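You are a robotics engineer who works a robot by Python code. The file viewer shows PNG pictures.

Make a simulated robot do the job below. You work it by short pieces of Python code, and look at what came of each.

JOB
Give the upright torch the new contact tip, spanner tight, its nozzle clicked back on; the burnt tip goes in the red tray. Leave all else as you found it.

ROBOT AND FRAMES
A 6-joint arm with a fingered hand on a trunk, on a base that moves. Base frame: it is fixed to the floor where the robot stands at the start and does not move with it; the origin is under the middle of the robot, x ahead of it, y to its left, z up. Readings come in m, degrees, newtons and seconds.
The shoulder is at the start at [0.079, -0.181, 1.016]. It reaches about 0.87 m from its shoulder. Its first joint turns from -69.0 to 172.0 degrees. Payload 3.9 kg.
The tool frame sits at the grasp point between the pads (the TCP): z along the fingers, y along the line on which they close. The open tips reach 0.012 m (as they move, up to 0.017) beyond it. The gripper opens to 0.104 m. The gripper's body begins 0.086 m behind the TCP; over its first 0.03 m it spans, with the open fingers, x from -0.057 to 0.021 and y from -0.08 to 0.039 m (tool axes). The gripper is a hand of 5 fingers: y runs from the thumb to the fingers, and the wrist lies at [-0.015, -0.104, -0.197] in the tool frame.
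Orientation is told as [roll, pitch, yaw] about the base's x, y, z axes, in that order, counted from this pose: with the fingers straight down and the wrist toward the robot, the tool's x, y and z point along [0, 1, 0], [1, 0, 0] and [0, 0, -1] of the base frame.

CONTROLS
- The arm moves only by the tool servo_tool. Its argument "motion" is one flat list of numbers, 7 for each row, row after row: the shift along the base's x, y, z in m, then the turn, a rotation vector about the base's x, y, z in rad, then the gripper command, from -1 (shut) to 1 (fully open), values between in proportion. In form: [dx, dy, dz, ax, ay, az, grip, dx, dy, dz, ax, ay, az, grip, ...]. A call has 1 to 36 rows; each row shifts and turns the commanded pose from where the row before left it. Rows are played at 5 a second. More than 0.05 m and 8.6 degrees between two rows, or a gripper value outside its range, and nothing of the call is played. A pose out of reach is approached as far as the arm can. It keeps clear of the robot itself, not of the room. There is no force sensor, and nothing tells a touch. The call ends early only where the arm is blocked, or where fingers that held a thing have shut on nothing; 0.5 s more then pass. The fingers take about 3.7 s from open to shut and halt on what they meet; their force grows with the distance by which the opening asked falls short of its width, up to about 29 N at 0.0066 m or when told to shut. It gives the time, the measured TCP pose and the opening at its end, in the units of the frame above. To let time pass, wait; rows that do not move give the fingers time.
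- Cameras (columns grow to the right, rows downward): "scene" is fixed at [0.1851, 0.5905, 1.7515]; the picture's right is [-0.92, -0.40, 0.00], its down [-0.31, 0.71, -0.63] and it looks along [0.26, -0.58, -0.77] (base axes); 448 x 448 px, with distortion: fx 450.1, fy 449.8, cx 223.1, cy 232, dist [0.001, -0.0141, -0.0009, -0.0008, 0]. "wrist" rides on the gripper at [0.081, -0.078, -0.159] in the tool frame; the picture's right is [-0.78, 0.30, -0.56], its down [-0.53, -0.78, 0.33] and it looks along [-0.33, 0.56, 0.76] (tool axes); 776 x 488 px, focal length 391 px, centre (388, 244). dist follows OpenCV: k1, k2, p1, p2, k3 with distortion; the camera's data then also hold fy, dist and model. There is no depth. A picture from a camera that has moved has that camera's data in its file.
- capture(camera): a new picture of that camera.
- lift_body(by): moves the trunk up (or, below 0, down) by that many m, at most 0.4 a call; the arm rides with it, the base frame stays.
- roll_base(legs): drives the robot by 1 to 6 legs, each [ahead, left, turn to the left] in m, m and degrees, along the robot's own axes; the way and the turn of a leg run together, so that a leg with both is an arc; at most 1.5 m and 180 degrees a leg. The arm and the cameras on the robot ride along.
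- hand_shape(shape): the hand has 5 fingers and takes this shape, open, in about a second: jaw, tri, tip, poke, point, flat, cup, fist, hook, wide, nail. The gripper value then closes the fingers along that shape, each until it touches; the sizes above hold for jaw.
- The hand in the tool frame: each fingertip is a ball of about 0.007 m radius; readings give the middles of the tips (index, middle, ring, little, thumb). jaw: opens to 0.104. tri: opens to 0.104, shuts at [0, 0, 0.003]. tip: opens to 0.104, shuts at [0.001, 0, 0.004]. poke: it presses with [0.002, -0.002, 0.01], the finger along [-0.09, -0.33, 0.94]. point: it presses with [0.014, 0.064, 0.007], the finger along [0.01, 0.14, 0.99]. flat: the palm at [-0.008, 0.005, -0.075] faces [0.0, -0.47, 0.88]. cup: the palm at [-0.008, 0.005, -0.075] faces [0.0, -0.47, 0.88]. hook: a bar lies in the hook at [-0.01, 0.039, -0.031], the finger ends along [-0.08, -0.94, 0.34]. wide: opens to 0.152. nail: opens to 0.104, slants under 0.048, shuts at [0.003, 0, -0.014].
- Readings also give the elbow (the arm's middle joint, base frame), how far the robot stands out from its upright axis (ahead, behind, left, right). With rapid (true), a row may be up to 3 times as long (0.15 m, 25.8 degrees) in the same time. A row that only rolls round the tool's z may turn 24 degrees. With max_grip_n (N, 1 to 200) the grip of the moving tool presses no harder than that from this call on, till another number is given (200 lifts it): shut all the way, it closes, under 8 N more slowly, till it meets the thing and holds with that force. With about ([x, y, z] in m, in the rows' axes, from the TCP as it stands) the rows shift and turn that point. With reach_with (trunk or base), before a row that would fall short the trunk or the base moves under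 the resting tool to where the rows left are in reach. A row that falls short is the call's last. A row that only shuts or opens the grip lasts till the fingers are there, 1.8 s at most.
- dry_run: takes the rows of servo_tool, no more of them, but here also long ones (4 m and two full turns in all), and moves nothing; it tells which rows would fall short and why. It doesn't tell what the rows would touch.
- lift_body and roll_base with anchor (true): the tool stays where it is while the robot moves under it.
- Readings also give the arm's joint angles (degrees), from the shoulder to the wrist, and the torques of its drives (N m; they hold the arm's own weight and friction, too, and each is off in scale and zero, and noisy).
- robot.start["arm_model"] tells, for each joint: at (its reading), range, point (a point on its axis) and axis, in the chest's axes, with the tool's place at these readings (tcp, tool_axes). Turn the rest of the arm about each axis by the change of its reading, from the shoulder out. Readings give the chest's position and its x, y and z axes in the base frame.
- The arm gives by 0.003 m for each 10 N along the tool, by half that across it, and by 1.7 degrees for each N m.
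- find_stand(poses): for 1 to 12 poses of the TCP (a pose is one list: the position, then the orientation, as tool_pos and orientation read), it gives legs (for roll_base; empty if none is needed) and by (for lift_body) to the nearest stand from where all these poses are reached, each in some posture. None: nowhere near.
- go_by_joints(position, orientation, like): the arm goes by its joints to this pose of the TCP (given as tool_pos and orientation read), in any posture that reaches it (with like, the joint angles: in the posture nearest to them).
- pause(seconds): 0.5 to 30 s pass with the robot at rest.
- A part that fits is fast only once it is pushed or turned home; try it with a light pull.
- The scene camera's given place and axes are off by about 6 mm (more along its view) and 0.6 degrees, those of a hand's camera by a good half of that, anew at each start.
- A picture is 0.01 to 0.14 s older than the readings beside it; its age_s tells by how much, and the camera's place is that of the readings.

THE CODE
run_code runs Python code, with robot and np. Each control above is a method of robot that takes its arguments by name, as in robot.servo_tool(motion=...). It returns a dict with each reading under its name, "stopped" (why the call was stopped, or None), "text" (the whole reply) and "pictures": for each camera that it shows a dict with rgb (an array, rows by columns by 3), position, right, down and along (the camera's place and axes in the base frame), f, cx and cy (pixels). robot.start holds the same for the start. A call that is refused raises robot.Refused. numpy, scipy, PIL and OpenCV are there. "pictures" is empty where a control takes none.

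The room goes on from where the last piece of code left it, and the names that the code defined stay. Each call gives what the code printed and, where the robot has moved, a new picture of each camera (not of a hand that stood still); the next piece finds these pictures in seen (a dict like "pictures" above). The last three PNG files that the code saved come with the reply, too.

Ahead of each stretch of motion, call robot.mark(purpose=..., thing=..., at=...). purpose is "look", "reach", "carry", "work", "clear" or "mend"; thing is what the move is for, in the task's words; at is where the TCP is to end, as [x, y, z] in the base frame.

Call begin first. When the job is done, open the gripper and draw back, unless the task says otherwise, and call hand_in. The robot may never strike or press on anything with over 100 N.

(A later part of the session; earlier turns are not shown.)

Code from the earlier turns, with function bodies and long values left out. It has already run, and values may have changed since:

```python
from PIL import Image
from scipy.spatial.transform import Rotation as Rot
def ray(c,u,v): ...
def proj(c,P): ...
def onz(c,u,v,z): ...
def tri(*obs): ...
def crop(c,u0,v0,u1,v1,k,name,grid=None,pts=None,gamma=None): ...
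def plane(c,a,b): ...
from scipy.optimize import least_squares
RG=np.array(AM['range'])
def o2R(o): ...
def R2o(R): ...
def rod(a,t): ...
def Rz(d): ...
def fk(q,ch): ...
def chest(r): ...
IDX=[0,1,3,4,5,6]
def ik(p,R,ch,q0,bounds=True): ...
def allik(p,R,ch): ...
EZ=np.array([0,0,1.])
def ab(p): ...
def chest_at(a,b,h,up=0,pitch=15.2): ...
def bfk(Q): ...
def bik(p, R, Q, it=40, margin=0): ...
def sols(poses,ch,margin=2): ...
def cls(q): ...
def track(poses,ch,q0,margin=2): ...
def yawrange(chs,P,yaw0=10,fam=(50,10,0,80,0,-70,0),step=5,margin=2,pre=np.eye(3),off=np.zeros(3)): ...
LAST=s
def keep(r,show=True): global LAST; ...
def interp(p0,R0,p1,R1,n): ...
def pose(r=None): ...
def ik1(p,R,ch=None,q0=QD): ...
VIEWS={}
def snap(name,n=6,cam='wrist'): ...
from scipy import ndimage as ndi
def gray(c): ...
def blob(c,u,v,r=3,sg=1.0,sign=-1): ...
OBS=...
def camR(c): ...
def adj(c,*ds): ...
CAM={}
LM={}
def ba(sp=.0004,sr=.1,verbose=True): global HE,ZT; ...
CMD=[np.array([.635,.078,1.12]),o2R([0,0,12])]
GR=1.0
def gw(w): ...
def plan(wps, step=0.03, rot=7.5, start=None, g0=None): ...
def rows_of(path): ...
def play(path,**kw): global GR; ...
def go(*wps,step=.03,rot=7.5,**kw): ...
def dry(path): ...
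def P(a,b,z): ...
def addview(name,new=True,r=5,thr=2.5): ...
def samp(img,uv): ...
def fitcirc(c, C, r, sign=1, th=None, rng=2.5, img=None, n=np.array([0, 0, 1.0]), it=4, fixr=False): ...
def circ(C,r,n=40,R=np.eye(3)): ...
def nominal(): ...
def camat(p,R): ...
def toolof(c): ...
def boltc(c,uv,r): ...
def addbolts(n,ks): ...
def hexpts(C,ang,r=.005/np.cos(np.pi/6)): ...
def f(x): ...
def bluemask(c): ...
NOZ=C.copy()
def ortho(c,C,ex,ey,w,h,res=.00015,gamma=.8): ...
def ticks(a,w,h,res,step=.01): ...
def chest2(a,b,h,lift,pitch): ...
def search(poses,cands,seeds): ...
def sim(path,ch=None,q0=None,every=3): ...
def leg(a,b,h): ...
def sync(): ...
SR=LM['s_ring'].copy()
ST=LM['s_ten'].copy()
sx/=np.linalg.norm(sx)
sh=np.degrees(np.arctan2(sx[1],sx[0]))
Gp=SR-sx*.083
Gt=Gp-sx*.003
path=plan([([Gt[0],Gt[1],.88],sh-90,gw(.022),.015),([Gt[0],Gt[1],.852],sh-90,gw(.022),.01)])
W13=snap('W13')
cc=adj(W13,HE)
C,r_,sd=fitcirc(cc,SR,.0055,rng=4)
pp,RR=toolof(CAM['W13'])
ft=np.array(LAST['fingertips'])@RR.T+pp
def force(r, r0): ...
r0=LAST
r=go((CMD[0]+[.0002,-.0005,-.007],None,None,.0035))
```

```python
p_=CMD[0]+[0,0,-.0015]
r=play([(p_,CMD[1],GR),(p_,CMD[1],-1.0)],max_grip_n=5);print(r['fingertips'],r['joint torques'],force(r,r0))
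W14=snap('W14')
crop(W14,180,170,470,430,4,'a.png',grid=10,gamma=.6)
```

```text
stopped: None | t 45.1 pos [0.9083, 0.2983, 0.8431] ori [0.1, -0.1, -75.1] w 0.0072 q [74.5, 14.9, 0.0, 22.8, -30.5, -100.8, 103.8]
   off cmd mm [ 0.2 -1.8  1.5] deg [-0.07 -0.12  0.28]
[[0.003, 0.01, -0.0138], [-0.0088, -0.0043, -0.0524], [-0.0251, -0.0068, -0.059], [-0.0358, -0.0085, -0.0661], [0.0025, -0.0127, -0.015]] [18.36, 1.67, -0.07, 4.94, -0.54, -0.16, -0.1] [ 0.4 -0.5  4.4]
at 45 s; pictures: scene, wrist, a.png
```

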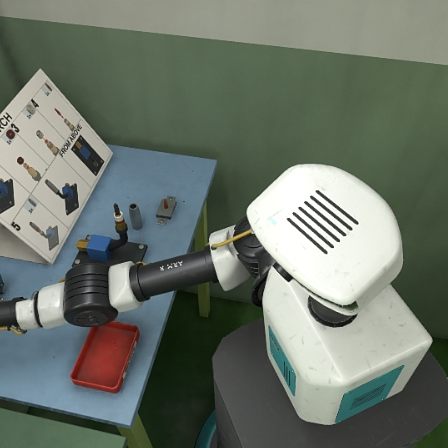

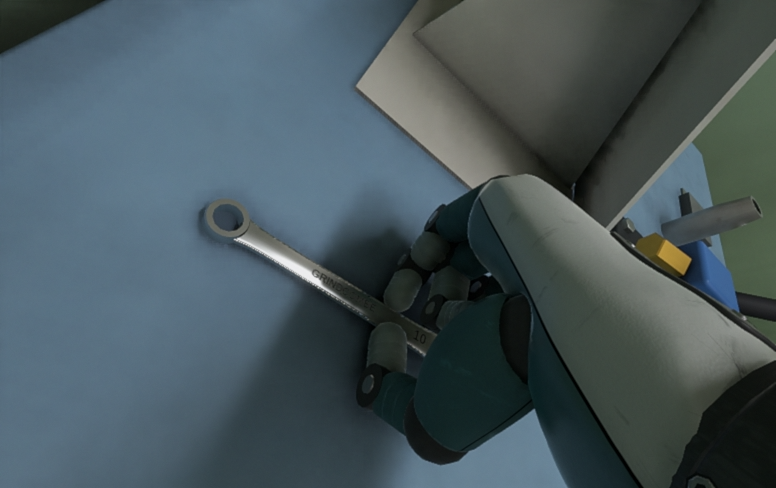

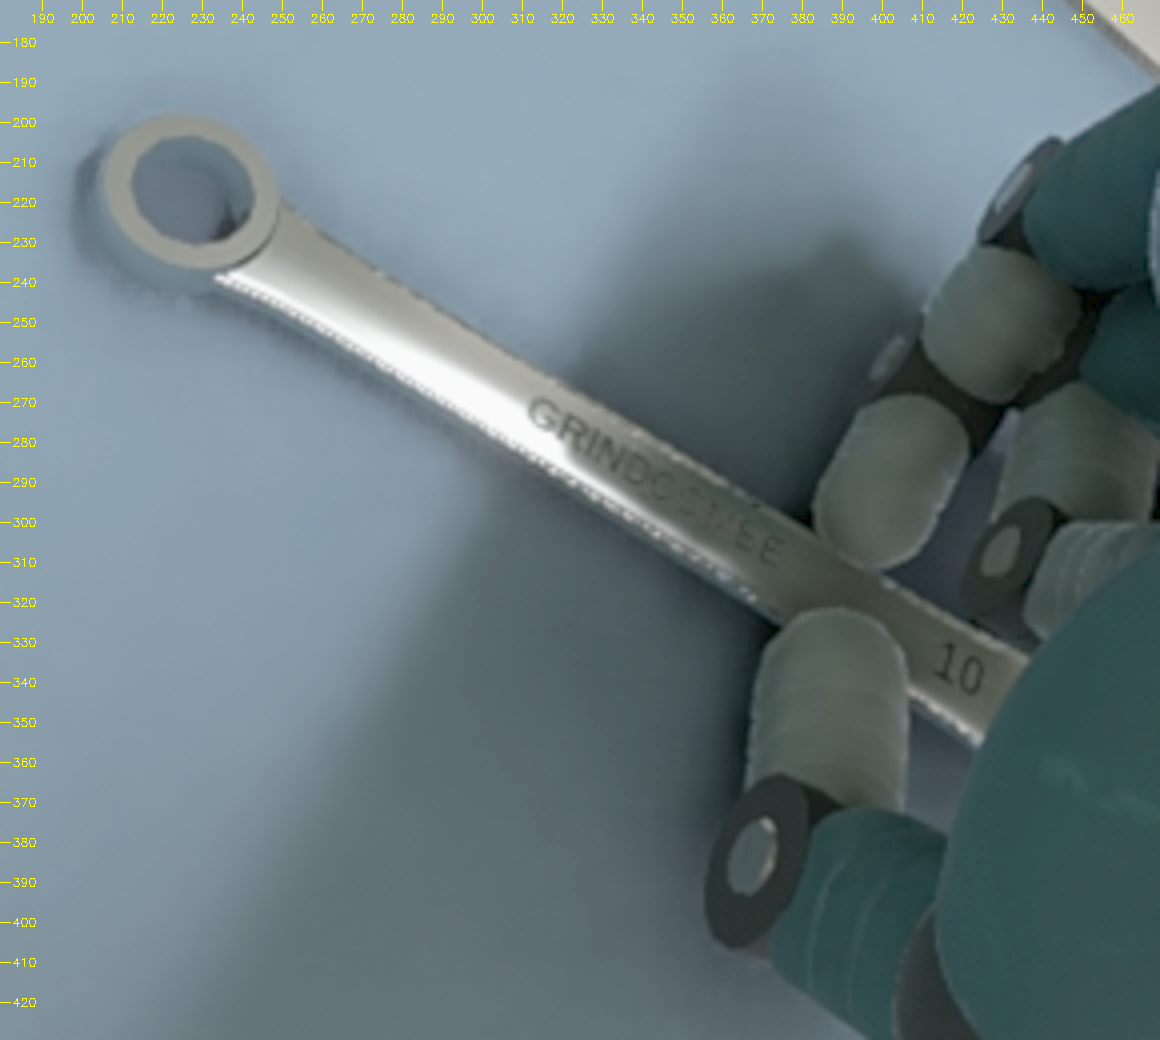

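```python
robot.mark(purpose='carry',thing='spanner',at=[.667,-.002,1.07])
p_=CMD[0].copy()
r=play([(p_,CMD[1],-1.0),(p_+[0,0,.005],CMD[1],-1.0),(p_+[0,0,.013],CMD[1],-1.0)],max_grip_n=15);print(r['fingertips'],r['joint torques'],force(r,r0))
W15=snap('W15')
crop(W15,180,170,470,430,4,'a.png',grid=10,gamma=.6)
```

```text
stopped: None | t 46.2 pos [0.9085, 0.3001, 0.8537] ori [0.0, 0.0, -75.1] w 0.0059 q [74.6, 14.8, 0.0, 24.6, -30.6, -102.5, 102.7]
   off cmd mm [ 0.4  0.  -0.9] deg [0.   0.   0.28]
[[0.0028, 0.0087, -0.0131], [-0.0092, -0.0043, -0.053], [-0.0253, -0.0061, -0.061], [-0.0363, -0.0082, -0.0667], [0.0025, -0.0127, -0.015]] [20.8, 3.27, -0.09, 6.02, -1.52, -0.06, 0.06] [-1.2  0.8  0.2]
at 46 s; pictures: scene, wrist, a.png
```

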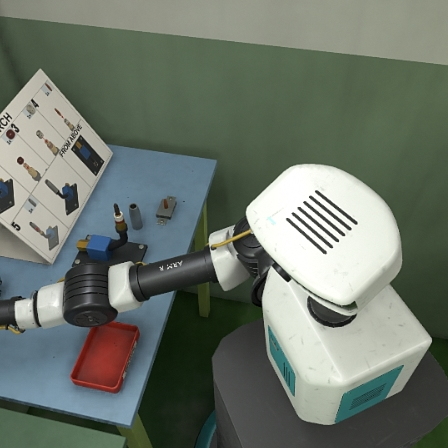

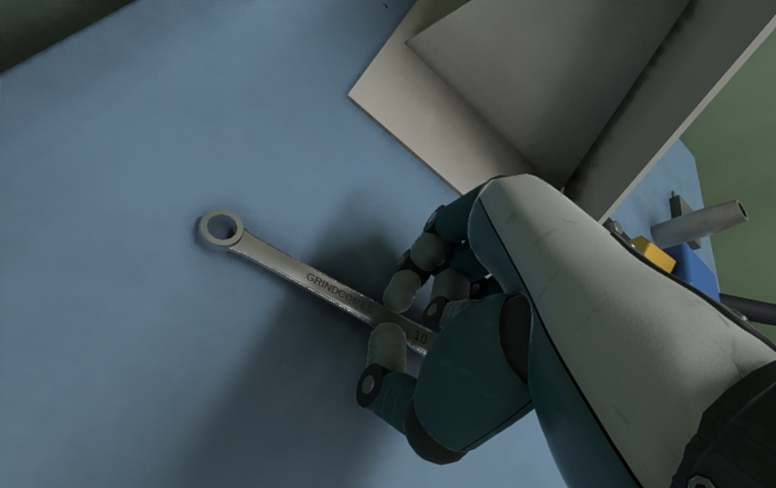

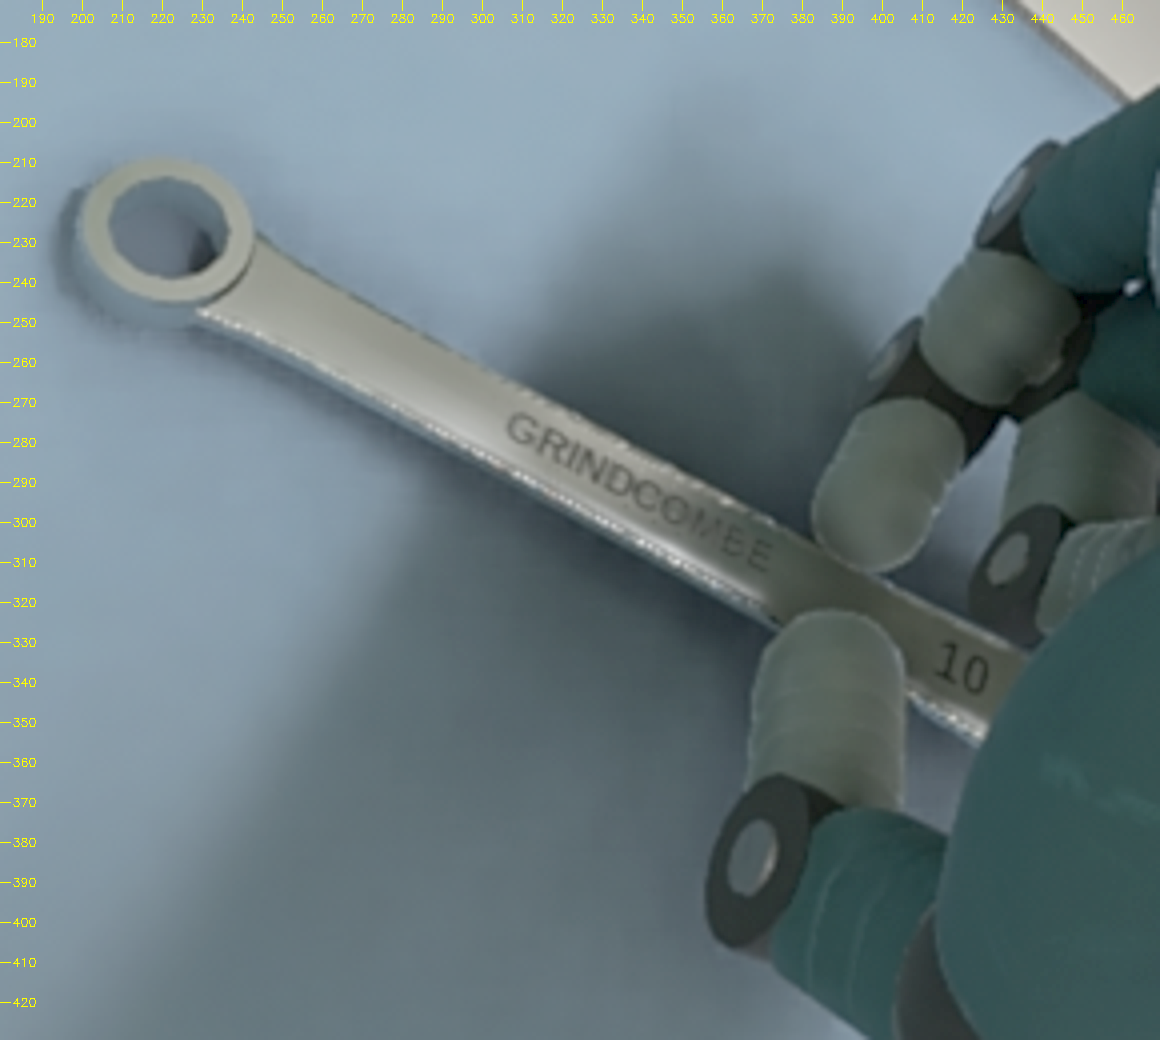

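```python
for n,uv in [('W14',(227.5,217)),('W15',(221.3,226.5))]:
    cc=adj(VIEWS[n],HE);pp,RR=toolof(cc)
    C,r_,sd=fitcirc(cc,onz(cc,*uv,.8583),.0055,img=VIEWS[n]['flt'][...,0]);print(n,pp,C,r_,sd,RR.T@(C-pp))
W15b=snap('tmp');print(np.abs(W15b['flt']-W15['flt'])[200:250,190:250].mean(),np.abs(W15b['flt']-W15['flt'])[100:150,190:250].mean())
```

```text
W14 [0.9097 0.2991 0.843 ] [0.9903 0.3219 0.8583] 0.005586577116803369 5.4520409335395074e-05 [ 0.0837 -0.0012 -0.015 ]
W15 [0.9087 0.3022 0.8535] [0.9894 0.3245 0.8583] 0.005589346854687169 0.00011826104449802329 [ 0.0837 -0.0009 -0.0048]
0.7639444444444444 0.9400185185185187
at 46 s; pictures: none, as the robot has not moved
```

```python
robot.mark(purpose='mend',thing='spanner',at=[.912,.302,.86])
p_=CMD[0].copy();p_[2]=.8432
r=play(plan([(p_,None,-1,.006)])+[(p_,CMD[1],gw(.022)),(p_+[0,0,.012],CMD[1],gw(.022)),(p_+[.001,0,.025],CMD[1],gw(.022)),(p_+[.002,0,.036],CMD[1],gw(.022))])
r=keep(robot.hand_shape(shape='tri'));print(r['fingertips'])
W16=snap('W16');cc=adj(W16,HE);pp,RR=toolof(cc);print(pp)
C,r_,sd=fitcirc(cc,[.9895,.323,.8583],.0055,rng=4,img=W16['flt'][...,0]);print(C,r_,sd,RR.T@(C-pp))
Image.fromarray(ticks(ortho(cc,[pp[0],pp[1],ZT+.004],RR[:,0],-RR[:,1],.19,.04),.19,.04,.00015)).save('a.png')
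```

```text
stopped: None | t 48.4 pos [0.9096, 0.2999, 0.8786] ori [0.0, 0.0, -75.1] w 0.0219 q [77.0, 15.1, 0.0, 24.4, -31.4, -104.1, 101.1]
   off cmd mm [-0.5 -0.2 -0.6] deg [0.   0.   0.28]
stopped: None | t 49.3 pos [0.9097, 0.2997, 0.8785] ori [-0.1, -0.1, -75.1] w 0.0916 q [77.0, 15.1, 0.0, 24.5, -31.4, -104.2, 101.1]
[[0.0076, 0.0579, 0.0024], [-0.0102, 0.0516, 0.0034], [-0.0252, -0.0066, -0.0563], [-0.0366, -0.0088, -0.0618], [0.0017, -0.0567, 0.0019]]
[0.9119 0.3009 0.8783]
[0.9897 0.3236 0.8583] 0.005516267675317875 5.3320863088018946e-05 [ 0.081  -0.0019  0.0199]
at 50 s; pictures: scene, wrist, a.png
```

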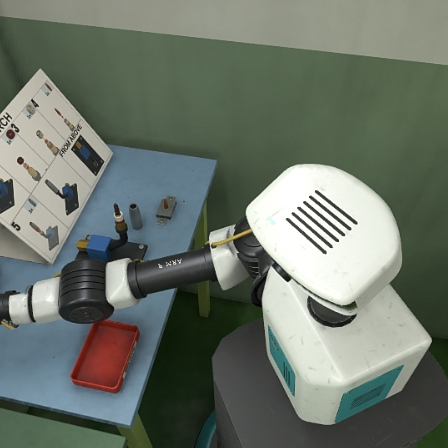

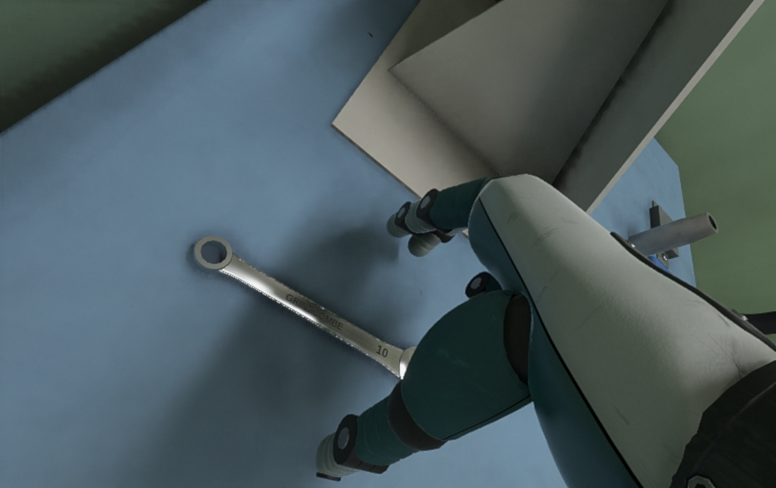

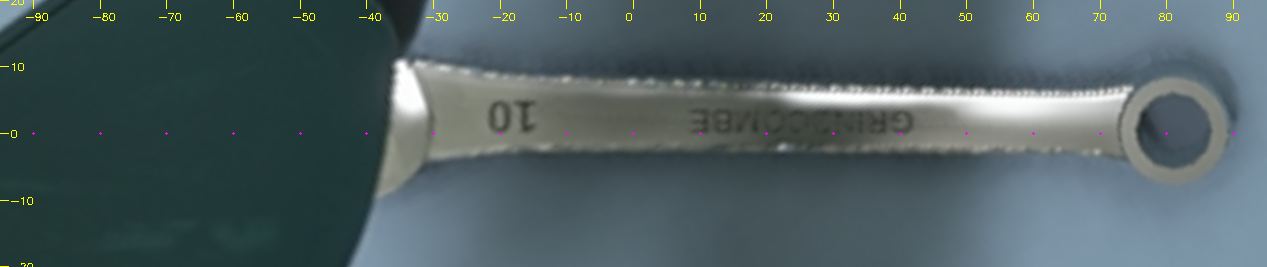

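```python
p_=CMD[0]+CMD[1]@[.002,-.0018,0]
r0=LAST
r=go(([p_[0],p_[1],.866],None,gw(.018),.0011),([p_[0],p_[1],.8598],None,gw(.018),.002));print(r['fingertips'],r['joint torques'],force(r,r0))
W17=snap('W17')
crop(W17,180,170,470,430,4,'a.png',grid=10,gamma=.6)
```

```text
stopped: None | t 53.0 pos [0.9115, 0.303, 0.8615] ori [0.1, -0.1, -75.1] w 0.0192 q [77.4, 14.8, 0.0, 20.5, -31.2, -101.2, 103.3]
   off cmd mm [-0.1  0.7  1.7] deg [-0.07 -0.12  0.28]
[[0.0094, 0.0153, 0.0034], [-0.0093, 0.016, 0.0041], [-0.0252, -0.0066, -0.0563], [-0.0366, -0.0088, -0.0618], [0.0, -0.0168, 0.0033]] [18.77, 1.38, -0.09, 4.76, -0.77, -0.06, 0.0] [ 0.2 -0.5  3.8]
at 53 s; pictures: scene, wrist, a.png
```

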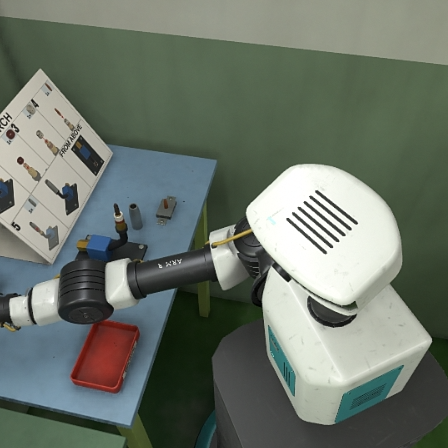

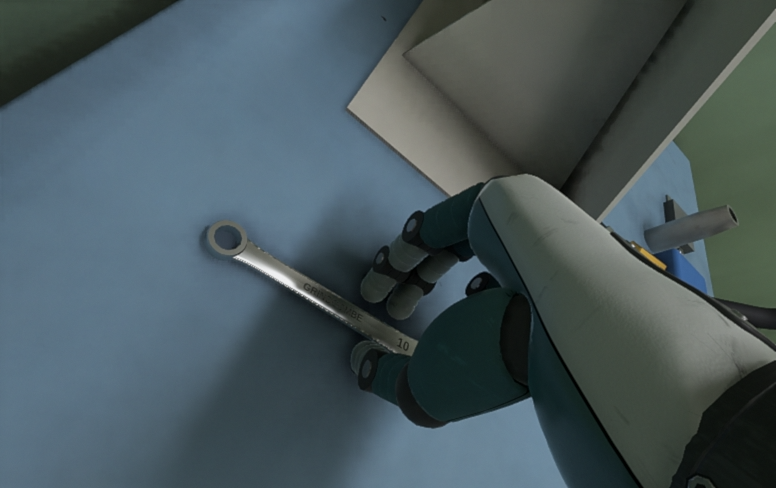

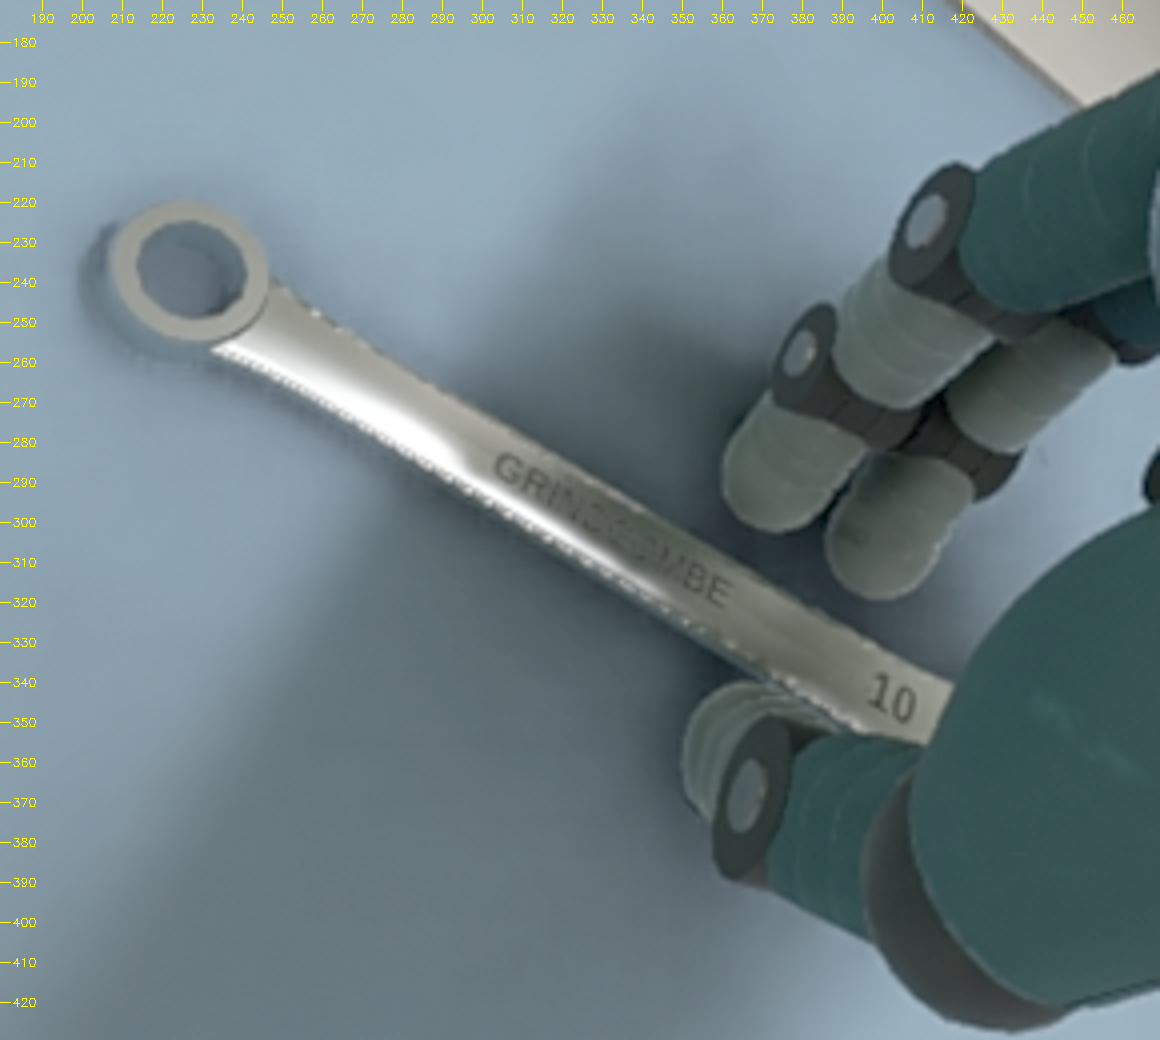

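```python
p_=CMD[0]+[0,0,-.0005]
r=play([(p_,CMD[1],-1.0),(p_,CMD[1],-1.0),(p_,CMD[1],-1.0)],max_grip_n=14);print(r['fingertips'],r['joint torques'],force(r,r0))
W18=snap('W18')
robot.mark(purpose='carry',thing='spanner',at=[.667,-.002,1.07])
r=go((p_+[0,0,.016],None,-1,.004));print(r['fingertips'],r['joint torques'],force(r,r0))
W19=snap('W19')
crop(W18,180,200,440,400,4,'a.png',grid=10,gamma=.6)
crop(W19,180,200,440,400,4,'b.png',grid=10,gamma=.6)
```

```text
stopped: None | t 54.9 pos [0.9132, 0.302, 0.8625] ori [0.1, -0.1, -75.1] w 0.0 q [78.1, 14.8, 0.0, 19.3, -31.3, -100.6, 103.5]
   off cmd mm [ 1.6 -0.3  3.2] deg [-0.07 -0.12  0.28]
[[0.0083, 0.0018, 0.0035], [-0.0081, 0.0045, 0.0041], [-0.0251, -0.0058, -0.0613], [-0.0368, -0.0075, -0.0666], [0.0003, -0.0082, 0.0035]] [16.68, 1.93, -0.07, 3.71, -0.28, -0.01, -0.01] [-0.3  0.4  7.7]
stopped: None | t 56.1 pos [0.912, 0.302, 0.8753] ori [-0.1, -0.1, -75.0] w 0.0 q [77.8, 14.9, 0.0, 22.3, -31.5, -103.0, 101.9]
   off cmd mm [ 0.4 -0.3 -0. ] deg [-0.12  0.07  0.38]
[[0.0079, -0.0002, 0.0024], [-0.008, 0.0049, 0.0056], [-0.0259, -0.0042, -0.0646], [-0.037, -0.0056, -0.0699], [-0.0003, -0.007, 0.0026]] [20.65, 2.83, -0.04, 5.98, -1.45, -0.07, 0.01] [-0.4  0.4  0.3]
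at 56 s; pictures: scene, wrist, a.png, b.png
```

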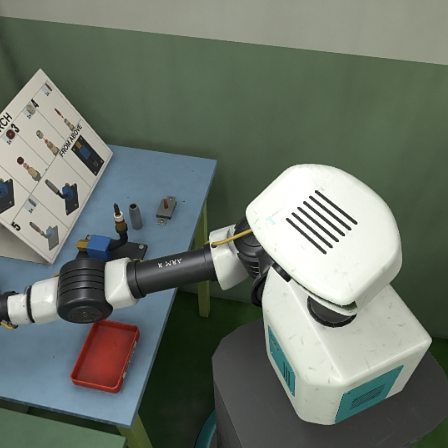

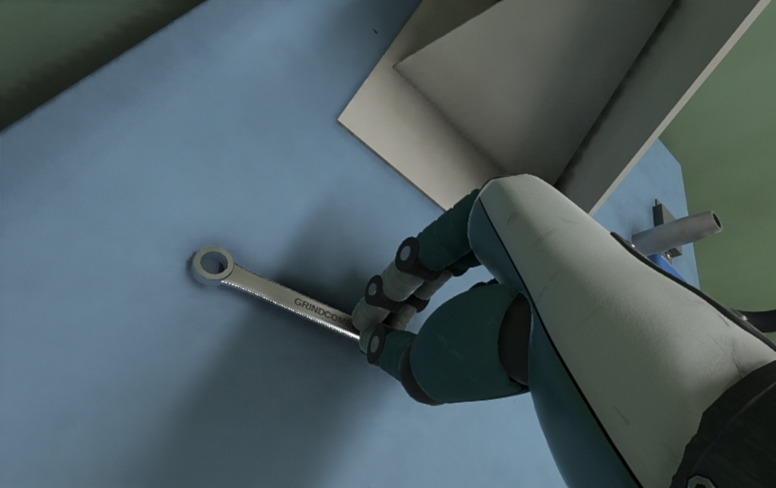

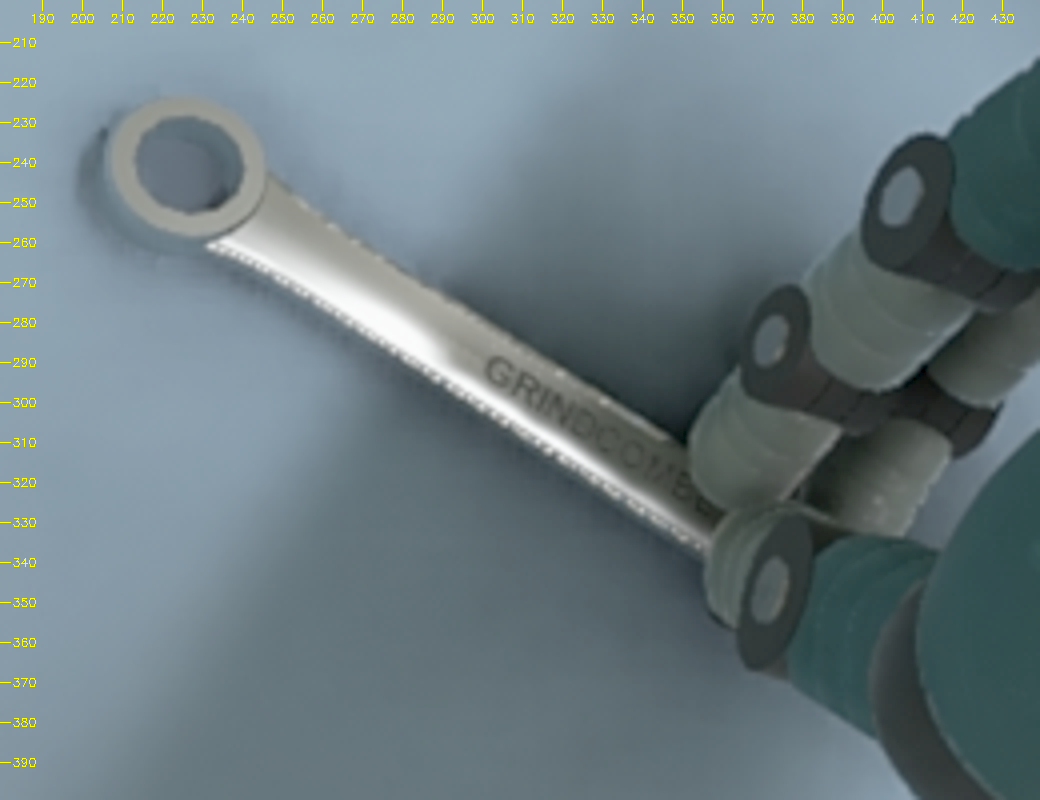

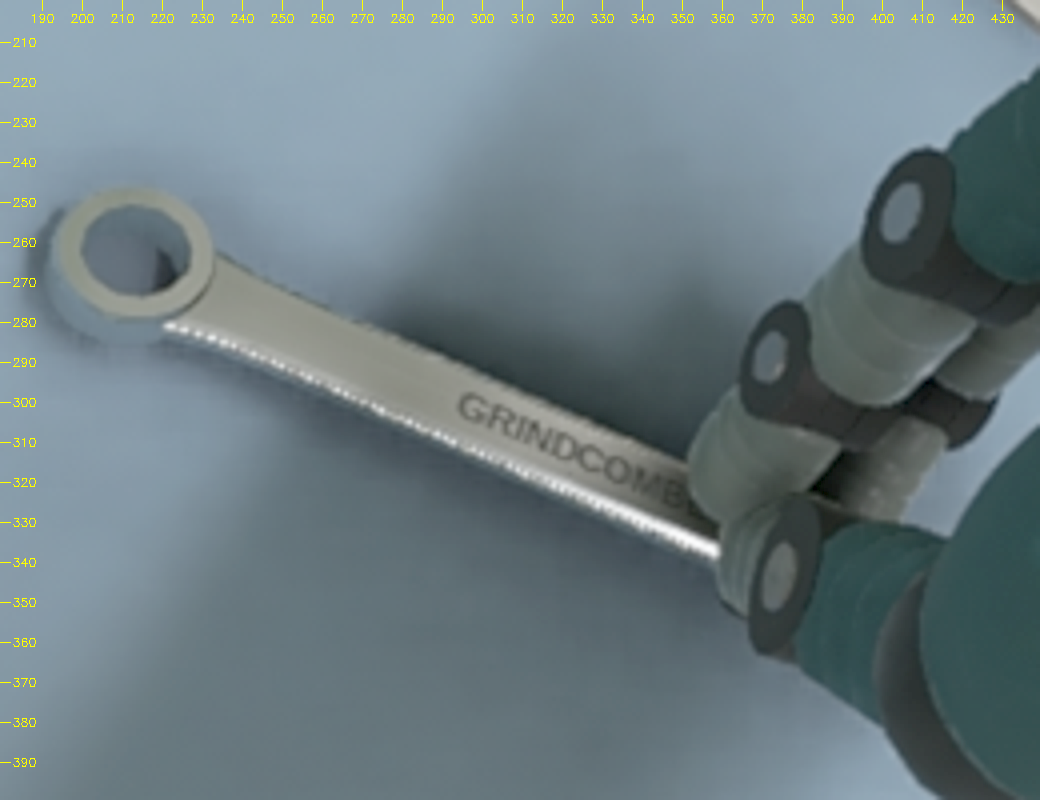

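```python
robot.mark(purpose='mend',thing='spanner',at=[.919,.305,.843])
p_=CMD[0].copy();p_[2]=.8632
r=play(plan([(p_,None,-1,.005)])+[(p_,CMD[1],gw(.022)),(p_+[0,0,.009],CMD[1],gw(.022)),(p_+[0,0,.018],CMD[1],gw(.022))])
r=keep(robot.hand_shape(shape='nail'));print(r['fingertips'])
W20=snap('W20');cc=adj(W20,HE);pp,RR=toolof(cc);print(pp)
Image.fromarray(ticks(ortho(cc,[pp[0],pp[1],ZT+.004],RR[:,0],-RR[:,1],.19,.04),.19,.04,.00015)).save('a.png')
```

```text
stopped: None | t 58.5 pos [0.9106, 0.3006, 0.8805] ori [0.0, -0.2, -75.0] w 0.022 q [78.2, 14.9, 0.0, 22.5, -31.7, -103.5, 101.6]
   off cmd mm [-1.  -1.7 -0.7] deg [-0.19 -0.05  0.38]
stopped: None | t 59.4 pos [0.9104, 0.3008, 0.8804] ori [-0.1, -0.2, -75.0] w 0.0948 q [78.2, 14.9, 0.0, 22.5, -31.7, -103.5, 101.6]
[[0.0007, 0.0561, 0.0031], [-0.009, -0.0046, -0.0445], [-0.0247, -0.0069, -0.057], [-0.0363, -0.0079, -0.0623], [0.0001, -0.058, 0.0023]]
[0.9123 0.3031 0.8823]
at 61 s; pictures: scene, wrist, a.png
```

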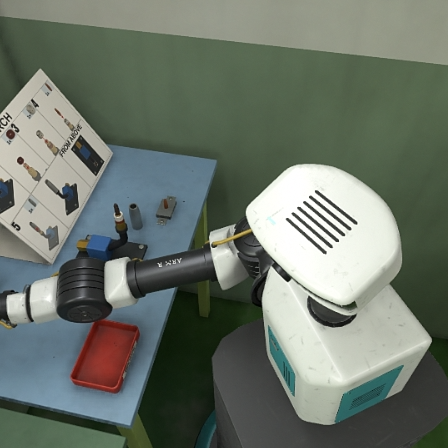

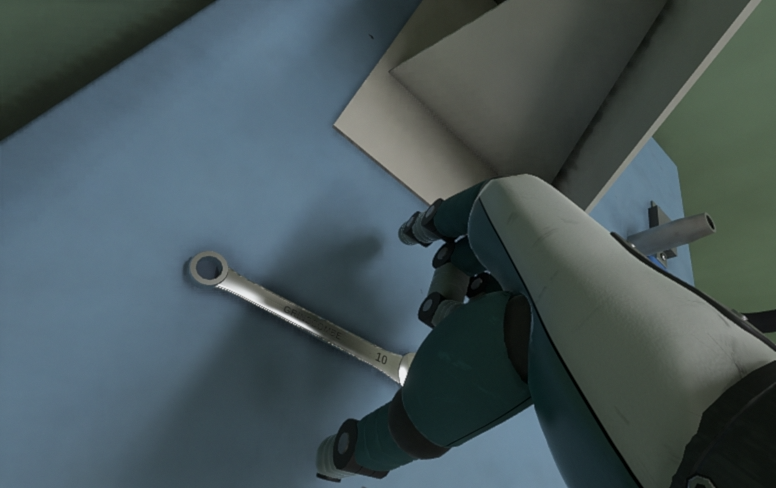

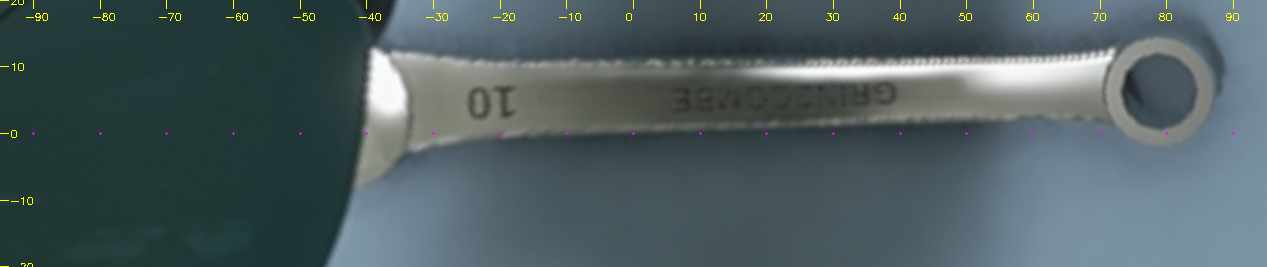

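```python
def bestcam(c,wc=1.0):
    # tool pose from the two noisy readings and the command
    p1,R1=toolof(adj(c,HE));p2,R2=pose(c['read'])
    p=(p1+p2+wc*CMD[0])/(2+wc);R=Rot.from_matrix([R1,R2]).mean().as_matrix()
    o=dict(c);o.update(camat(p,R));return o,p,R
p_=CMD[0]+CMD[1]@[.002,-.0045,0]
r=go(([p_[0],p_[1],.876],Rz(1.3)@CMD[1],gw(.022),.0005))
r=keep(robot.lift_body(by=-.022));sync();print(r['fingertips'],r['joint torques'],r['elbow'])
W21=snap('W21');cc,pp,RR=bestcam(W21,0);print(pp);CMD[0],CMD[1]=pp,RR
Image.fromarray(ticks(ortho(cc,[pp[0],pp[1],ZT+.004],RR[:,0],-RR[:,1],.19,.04),.19,.04,.00015)).save('a.png')
```

```text
stopped: None | t 65.9 pos [0.9125, 0.306, 0.8753] ori [-0.2, -0.1, -74.1] w 0.021 q [78.9, 14.5, 0.0, 20.3, -31.8, -101.9, 101.8]
   off cmd mm [ 0.1 -1.2 -0.7] deg [-0.15  0.16 -0.02]
stopped: None | t 66.9 pos [0.9126, 0.306, 0.856] ori [-0.1, -0.1, -74.1] w 0.021 q [76.8, 15.0, 0.0, 28.2, -31.3, -105.5, 99.4]
[[0.0029, 0.0179, -0.012], [-0.0095, -0.0037, -0.047], [-0.025, -0.0066, -0.0547], [-0.0366, -0.0075, -0.0615], [0.003, -0.0194, -0.0148]] [20.52, 2.69, -0.09, 5.98, -1.32, -0.03, 0.05] [0.5853, 0.2861, 1.0127]
[0.9127 0.3063 0.8557]
at 67 s; pictures: scene, wrist, a.png
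```

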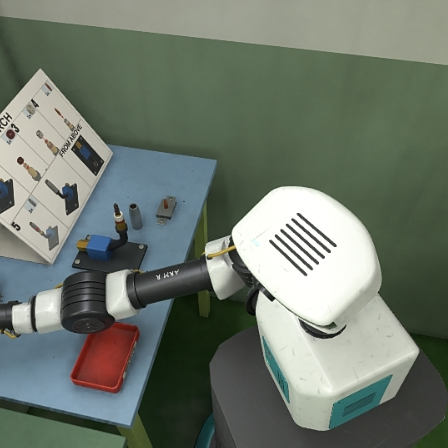

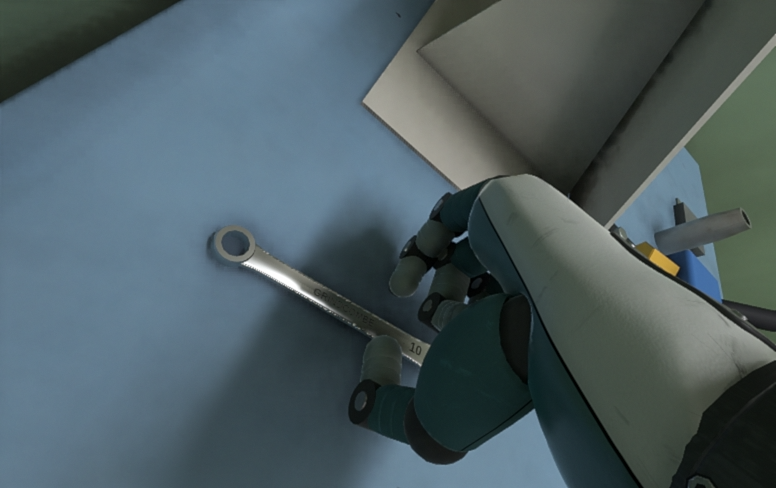

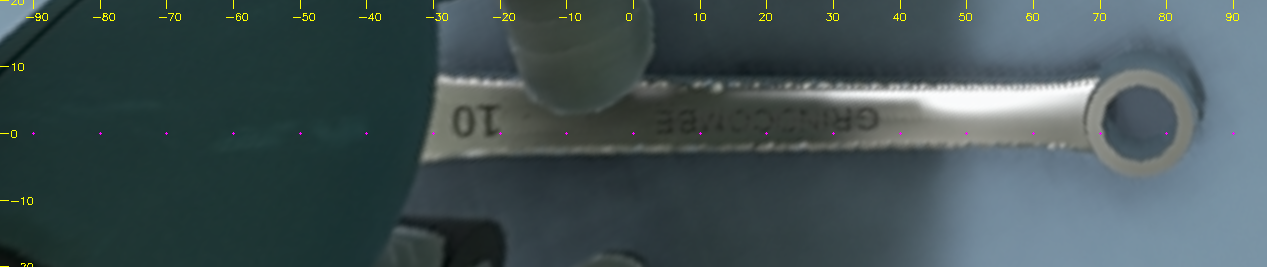

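```python
r0=LAST
p_=CMD[0]+CMD[1]@[.005,-.001,0];p_[2]=.8412
r=play(plan([([p_[0],p_[1],.848],None,None,.004),(p_,None,None,.0035)])+[(p_,CMD[1],-1.0)],max_grip_n=5);print(r['fingertips'],force(r,r0))
r=play([(p_,CMD[1],-1.0)]*4,max_grip_n=25);print(r['fingertips'],force(r,r0))
W22=snap('W22')
robot.mark(purpose='carry',thing='spanner',at=[.667,-.002,1.07])
r=go((p_+[0,0,.016],None,-1,.004));print(r['fingertips'],force(r,r0))
W23=snap('W23')
crop(W22,210,190,470,390,4,'a.png',grid=10,gamma=.6)
crop(W23,210,190,470,390,4,'b.png',grid=10,gamma=.6)
```

```text
stopped: None | t 69.7 pos [0.918, 0.3092, 0.8436] ori [0.0, -0.2, -74.3] w 0.0081 q [79.5, 14.7, 0.0, 20.4, -31.6, -101.1, 102.3]
   off cmd mm [0.8 0.6 2.4] deg [-0.12 -0.11 -0.22]
[[0.0046, 0.009, -0.016], [-0.0086, -0.0041, -0.0513], [-0.026, -0.0065, -0.0589], [-0.0359, -0.007, -0.0665], [0.0027, -0.0124, -0.016]] [ 0.3 -1.8  3.9]
stopped: None | t 70.6 pos [0.918, 0.3094, 0.8437] ori [0.0, -0.2, -74.3] w 0.0078 q [79.5, 14.7, 0.0, 20.3, -31.5, -101.1, 102.3]
   off cmd mm [0.8 0.8 2.5] deg [-0.12 -0.11 -0.22]
[[0.0041, 0.01, -0.0149], [-0.0086, -0.0041, -0.0513], [-0.0248, -0.006, -0.0592], [-0.0369, -0.0074, -0.0649], [0.0027, -0.0124, -0.016]] [ 0.  -1.4  4.5]
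stopped: None | t 71.9 pos [0.9173, 0.3083, 0.8549] ori [-0.2, -0.1, -74.1] w 0.0033 q [79.7, 14.9, 0.0, 22.6, -31.7, -103.1, 100.7]
   off cmd mm [ 0.1 -0.3 -2.3] deg [-0.08  0.11 -0.02]
[[0.0034, 0.0074, -0.0152], [-0.0078, -0.0037, -0.0516], [-0.0257, -0.0057, -0.0598], [-0.0368, -0.0069, -0.0651], [0.0027, -0.0124, -0.0144]] [ 0.8  0.3 -0.7]
at 72 s; pictures: scene, wrist, a.png, b.png
```

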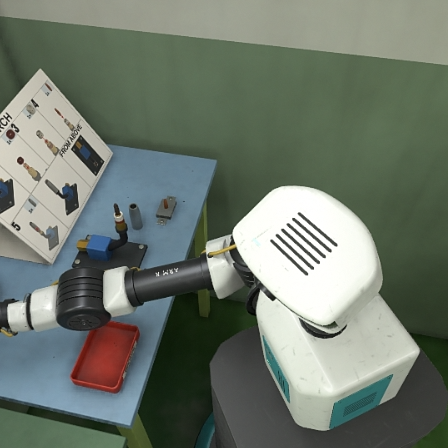

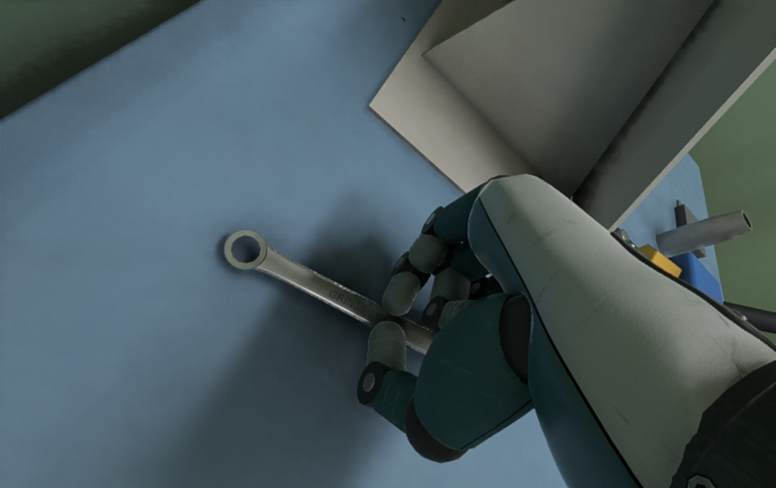

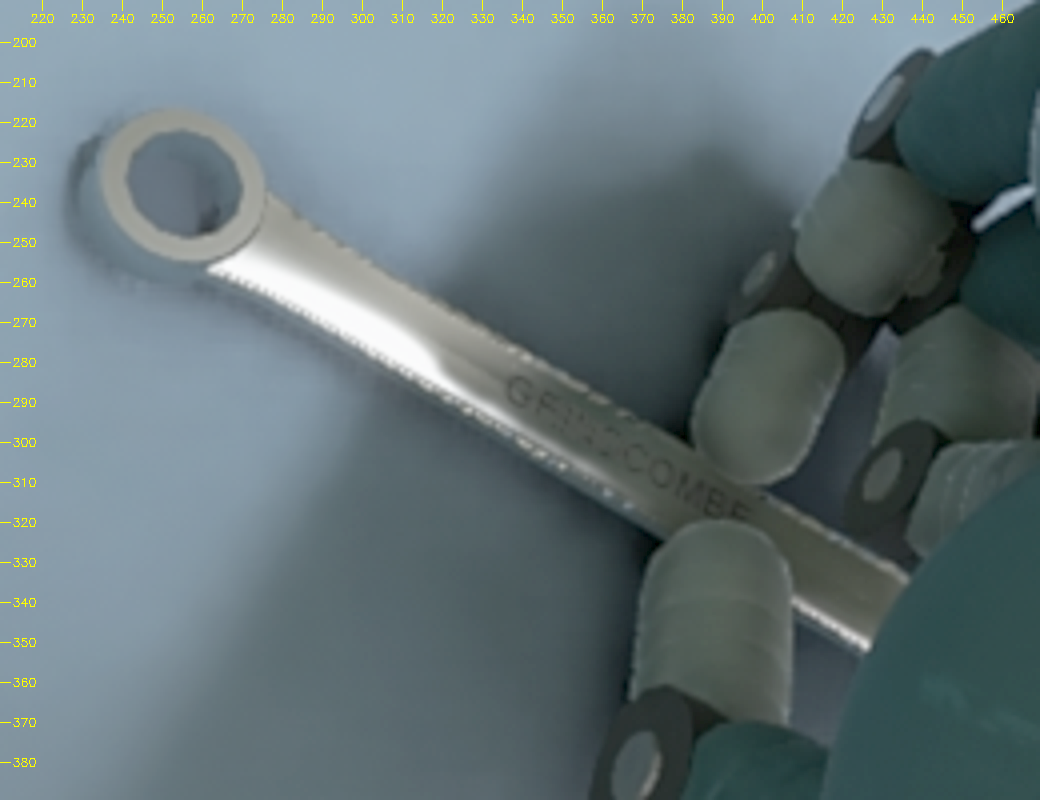

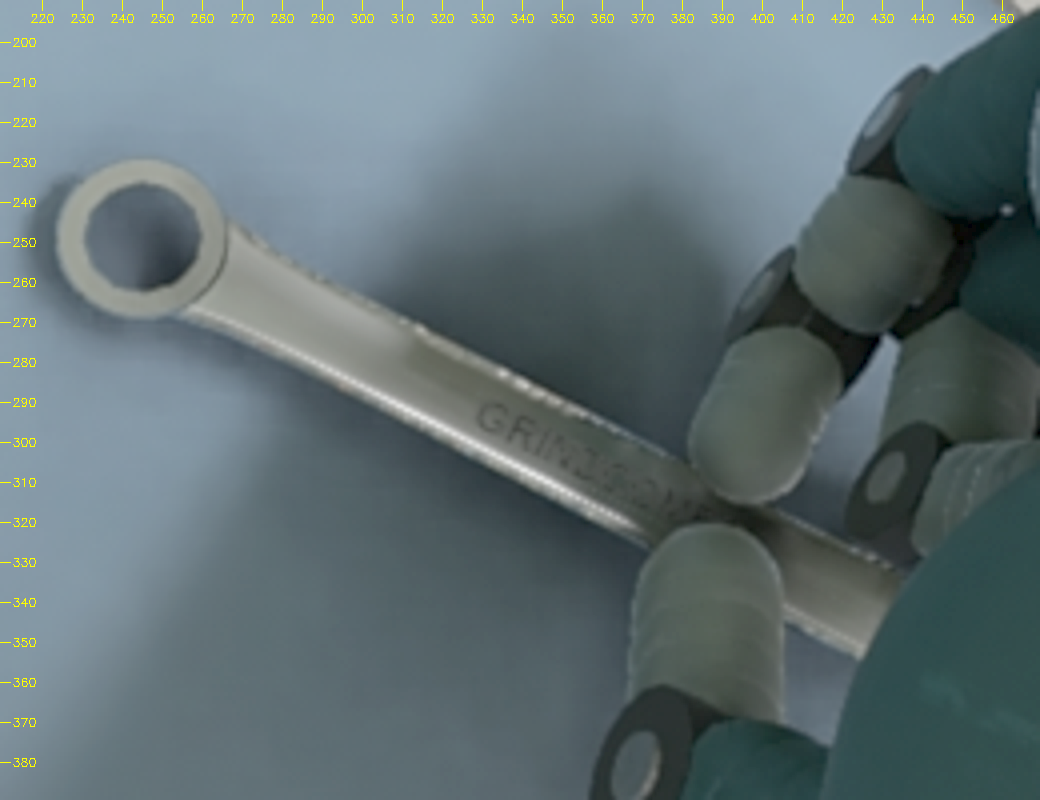

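```python
def edgepts(c,pts_fn,img,sign,rng=2.5):
    g=ndi.gaussian_filter(img,.5);uv,cen=pts_fn
    tg=np.roll(uv,-1,0)-np.roll(uv,1,0);nn=np.stack([tg[:,1],-tg[:,0]],1);nn/=np.linalg.norm(nn,axis=1,keepdims=True)
    nn*=np.sign(((uv-cen)*nn).sum(1))[:,None]
    ss=np.arange(-rng,rng+.01,.1);pts=uv[:,None]+ss[None,:,None]*nn[:,None]
    gr=samp(g,pts+.6*nn[:,None])-samp(g,pts-.6*nn[:,None]);gr=np.abs(gr) if sign==0 else sign*gr
    w=np.clip(gr-.6*gr.max(1,keepdims=True),0,None)+1e-9;so=(w*ss).sum(1)/w.sum(1)
    return uv+so[:,None]*nn,nn,gr.max(1)
RI,RO=.00555,.0078
def fitspan(c,C,R,marks={},img=None,it=5,free=True):
    # spanner frame: origin ring top centre, x toward the ring, z up
    img=(c['flt'][...,0]-.8*c['flt'][...,2]) if img is None else img
    for k in range(it):
        cen=proj(c,C)
        Ei,ni,gi=edgepts(c,(proj(c,circ(C,RI,72,R)),cen),img,1,3 if k<2 else 1.8);Eo,no,go_=edgepts(c,(proj(c,circ(C,RO,72,R)),cen),img,-1,3 if k<2 else 1.8)
        def f(x):
            C2=C+x[:3];R2=Rot.from_rotvec(x[3:6]).as_matrix()@R
            r=[((proj(c,circ(C2,RI-x[6],72,R2))-Ei)*ni).sum(1),((proj(c,circ(C2,RO+x[6],72,R2))-Eo)*no).sum(1),[x[6]/2e-4]]
            for m,uv in marks.items(): r.append((proj(c,C2+R2@MK[m])-uv)*2)
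            if not marks: r.append([x[3:6]@R[:,2]*100])
            return np.concatenate(r)
        o=least_squares(f,np.zeros(7),x_scale=[.001]*3+[.02]*3+[1e-4],loss='soft_l1',f_scale=.3)
        C=C+o.x[:3];R=Rot.from_rotvec(o.x[3:6]).as_matrix()@R
    return C,R,np.median(np.abs(o.fun)).round(2),o.x[6]
def ypr(R): return Rot.from_matrix(R).as_euler('ZYX',degrees=True).round(1)
c13=CAM['W13'];Rs=Rz(sh)
MK={'G':Rs.T@(onz(c13,311.5,273.7,ZT+.0046)-LM['s_ring']),'ten':Rs.T@(onz(c13,411.8,335.2,ZT+.0042)-LM['s_ring']),'E':Rs.T@(onz(c13,366.5,307,ZT+.0044)-LM['s_ring'])};print(MK)
C,R,e,d=fitspan(c13,LM['s_ring'],Rs,{'G':(311.5,273.7),'ten':(411.8,335.2)});print(C,ypr(R),e,d)
for n,uv,mk in [('W15',(221.3,226.5),{'G':(310,276.3),'ten':(420,337)}),('W22',(255.5,235.5),{'G':(339,287)}),('W23',(245,249),{'G':(332,293.8)})]:
    cc,pp,RR=bestcam(VIEWS[n],0)
    C,R,e,d=fitspan(cc,onz(cc,*uv,.859),Rs,mk);print(n,C,ypr(R),e,d,'pinch in tool',RR.T@(C+R@[-.069,0,-.0045]-pp))
```

```text
{'G': array([-0.0409, -0.0003, -0.0028]), 'ten': array([-0.0995, -0.0001, -0.0032]), 'E': array([-0.0714, -0.0004, -0.003 ])}
[0.9891 0.3216 0.8584] [14.6  0.  -0.8] 0.1 1.79571905215563e-05
W15 [0.9892 0.3238 0.859 ] [14.3  6.3 -1.7] 0.09 3.1801066257694206e-05 pinch in tool [ 0.0147 -0.0017 -0.0084]
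W22 [0.9863 0.3302 0.8575] [16.4 -0.1 -2.3] 0.1 2.4637615347257698e-05 pinch in tool [ 0.0025 -0.0006 -0.01  ]
W23 [0.9855 0.3335 0.8612] [ 16.6   5.1 -23.7] 0.11 4.746227384211079e-05 pinch in tool [ 0.0026 -0.0022 -0.0077]
at 72 s; pictures: none, as the robot has not moved
```

```python
TA=LM['top'].copy()
def pitch_of(l): return max(0,(-l-.105)*78)
def margins(chs,p,R,seed):
    cp=np.array([c[0] for c in chs]);cR=np.array([c[1] for c in chs])
    Q,e=bik(np.einsum('nji,nj->ni',cR,np.array(p)-cp),cR.transpose(0,2,1)@R,np.tile(np.array(seed,float),(len(chs),1)),it=60,margin=1)
    m=np.minimum(Q-RG[:,0],RG[:,1]-Q)[:,IDX];m[:,2]/=2.5
    return np.where(e<2e-3,m.min(1),-1)
cands=[(round(a,3),round(b,3),h) for a in np.arange(0,.17,.02) for b in [.06,.1,.14,.18] for h in [22,30,38,46]]
out=[]
chs0=[chest2(*c,0,0) for c in cands];chs1=[chest2(*c,-.1,0) for c in cands]
yr,_=yawrange(chs0,[TA[0],TA[1],1.045],yaw0=10,fam=(45,20,0,80,0,-80,0))
yr1,_=yawrange(chs1,[TA[0],TA[1],1.045],yaw0=10,fam=(55,20,0,80,0,-90,0))
rest0=margins(chs0,P(.70,.15,.872),o2R([0,0,-75]),[50,0,0,50,-30,-90,90]);rest1=margins(chs1,P(.70,.15,.872),o2R([0,0,-75]),[50,0,0,50,-30,-90,90])
hold=margins(chs0,P(.612,-.237,.885),o2R([0,0,0]),[30,40,0,70,10,-60,0])
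noz=margins(chs0,[NOZ[0],NOZ[1],.895],o2R([0,0,15]),[30,40,0,70,10,-60,0])
tray=margins(chs0,P(.615,.2,.88),o2R([0,0,25]),[30,0,0,70,0,-60,0])
for i,c in enumerate(cands):
    if min(hold[i],noz[i],tray[i])>5 and max(rest0[i],rest1[i])>5: print(np.array(c),yr[i],yr1[i],np.round([rest0[i],rest1[i],hold[i],noz[i],tray[i]]))
print(margins([chest2(.182,.18,46.2,l,pitch_of(l)) for l in [0,-.1,-.2]],P(.70,.15,.872),o2R([0,0,-75]),[50,0,0,50,-30,-90,90]))
```

```text
[ 0.04  0.18 38.  ] [-50. 115.] [-15.  10.] [-1. 12. 22. 24. 20.]
[ 0.06  0.14 38.  ] [-40. 120.] [-5. 20.] [-1. 10. 19. 21. 13.]
[ 0.06  0.18 30.  ] [-60. 110.] [-10.  95.] [-1.  9. 22. 25. 10.]
[ 0.06  0.18 38.  ] [-40.  10.] [10. 10.] [ 2.  8. 13. 22. 19.]
[ 0.08  0.1  38.  ] [-35. 120.] [ 10. 115.] [-1.  9. 16. 18.  7.]
[ 0.08  0.18 30.  ] [-50. 110.] [ -5. 100.] [-1. 11. 20. 23.  8.]
[ 0.1   0.18 30.  ] [-45. 115.] [  0. 105.] [ 9.  7. 19. 21.  6.]
[ 1.9914 -1.     -1.    ]
at 72 s; pictures: none, as the robot has not moved
```

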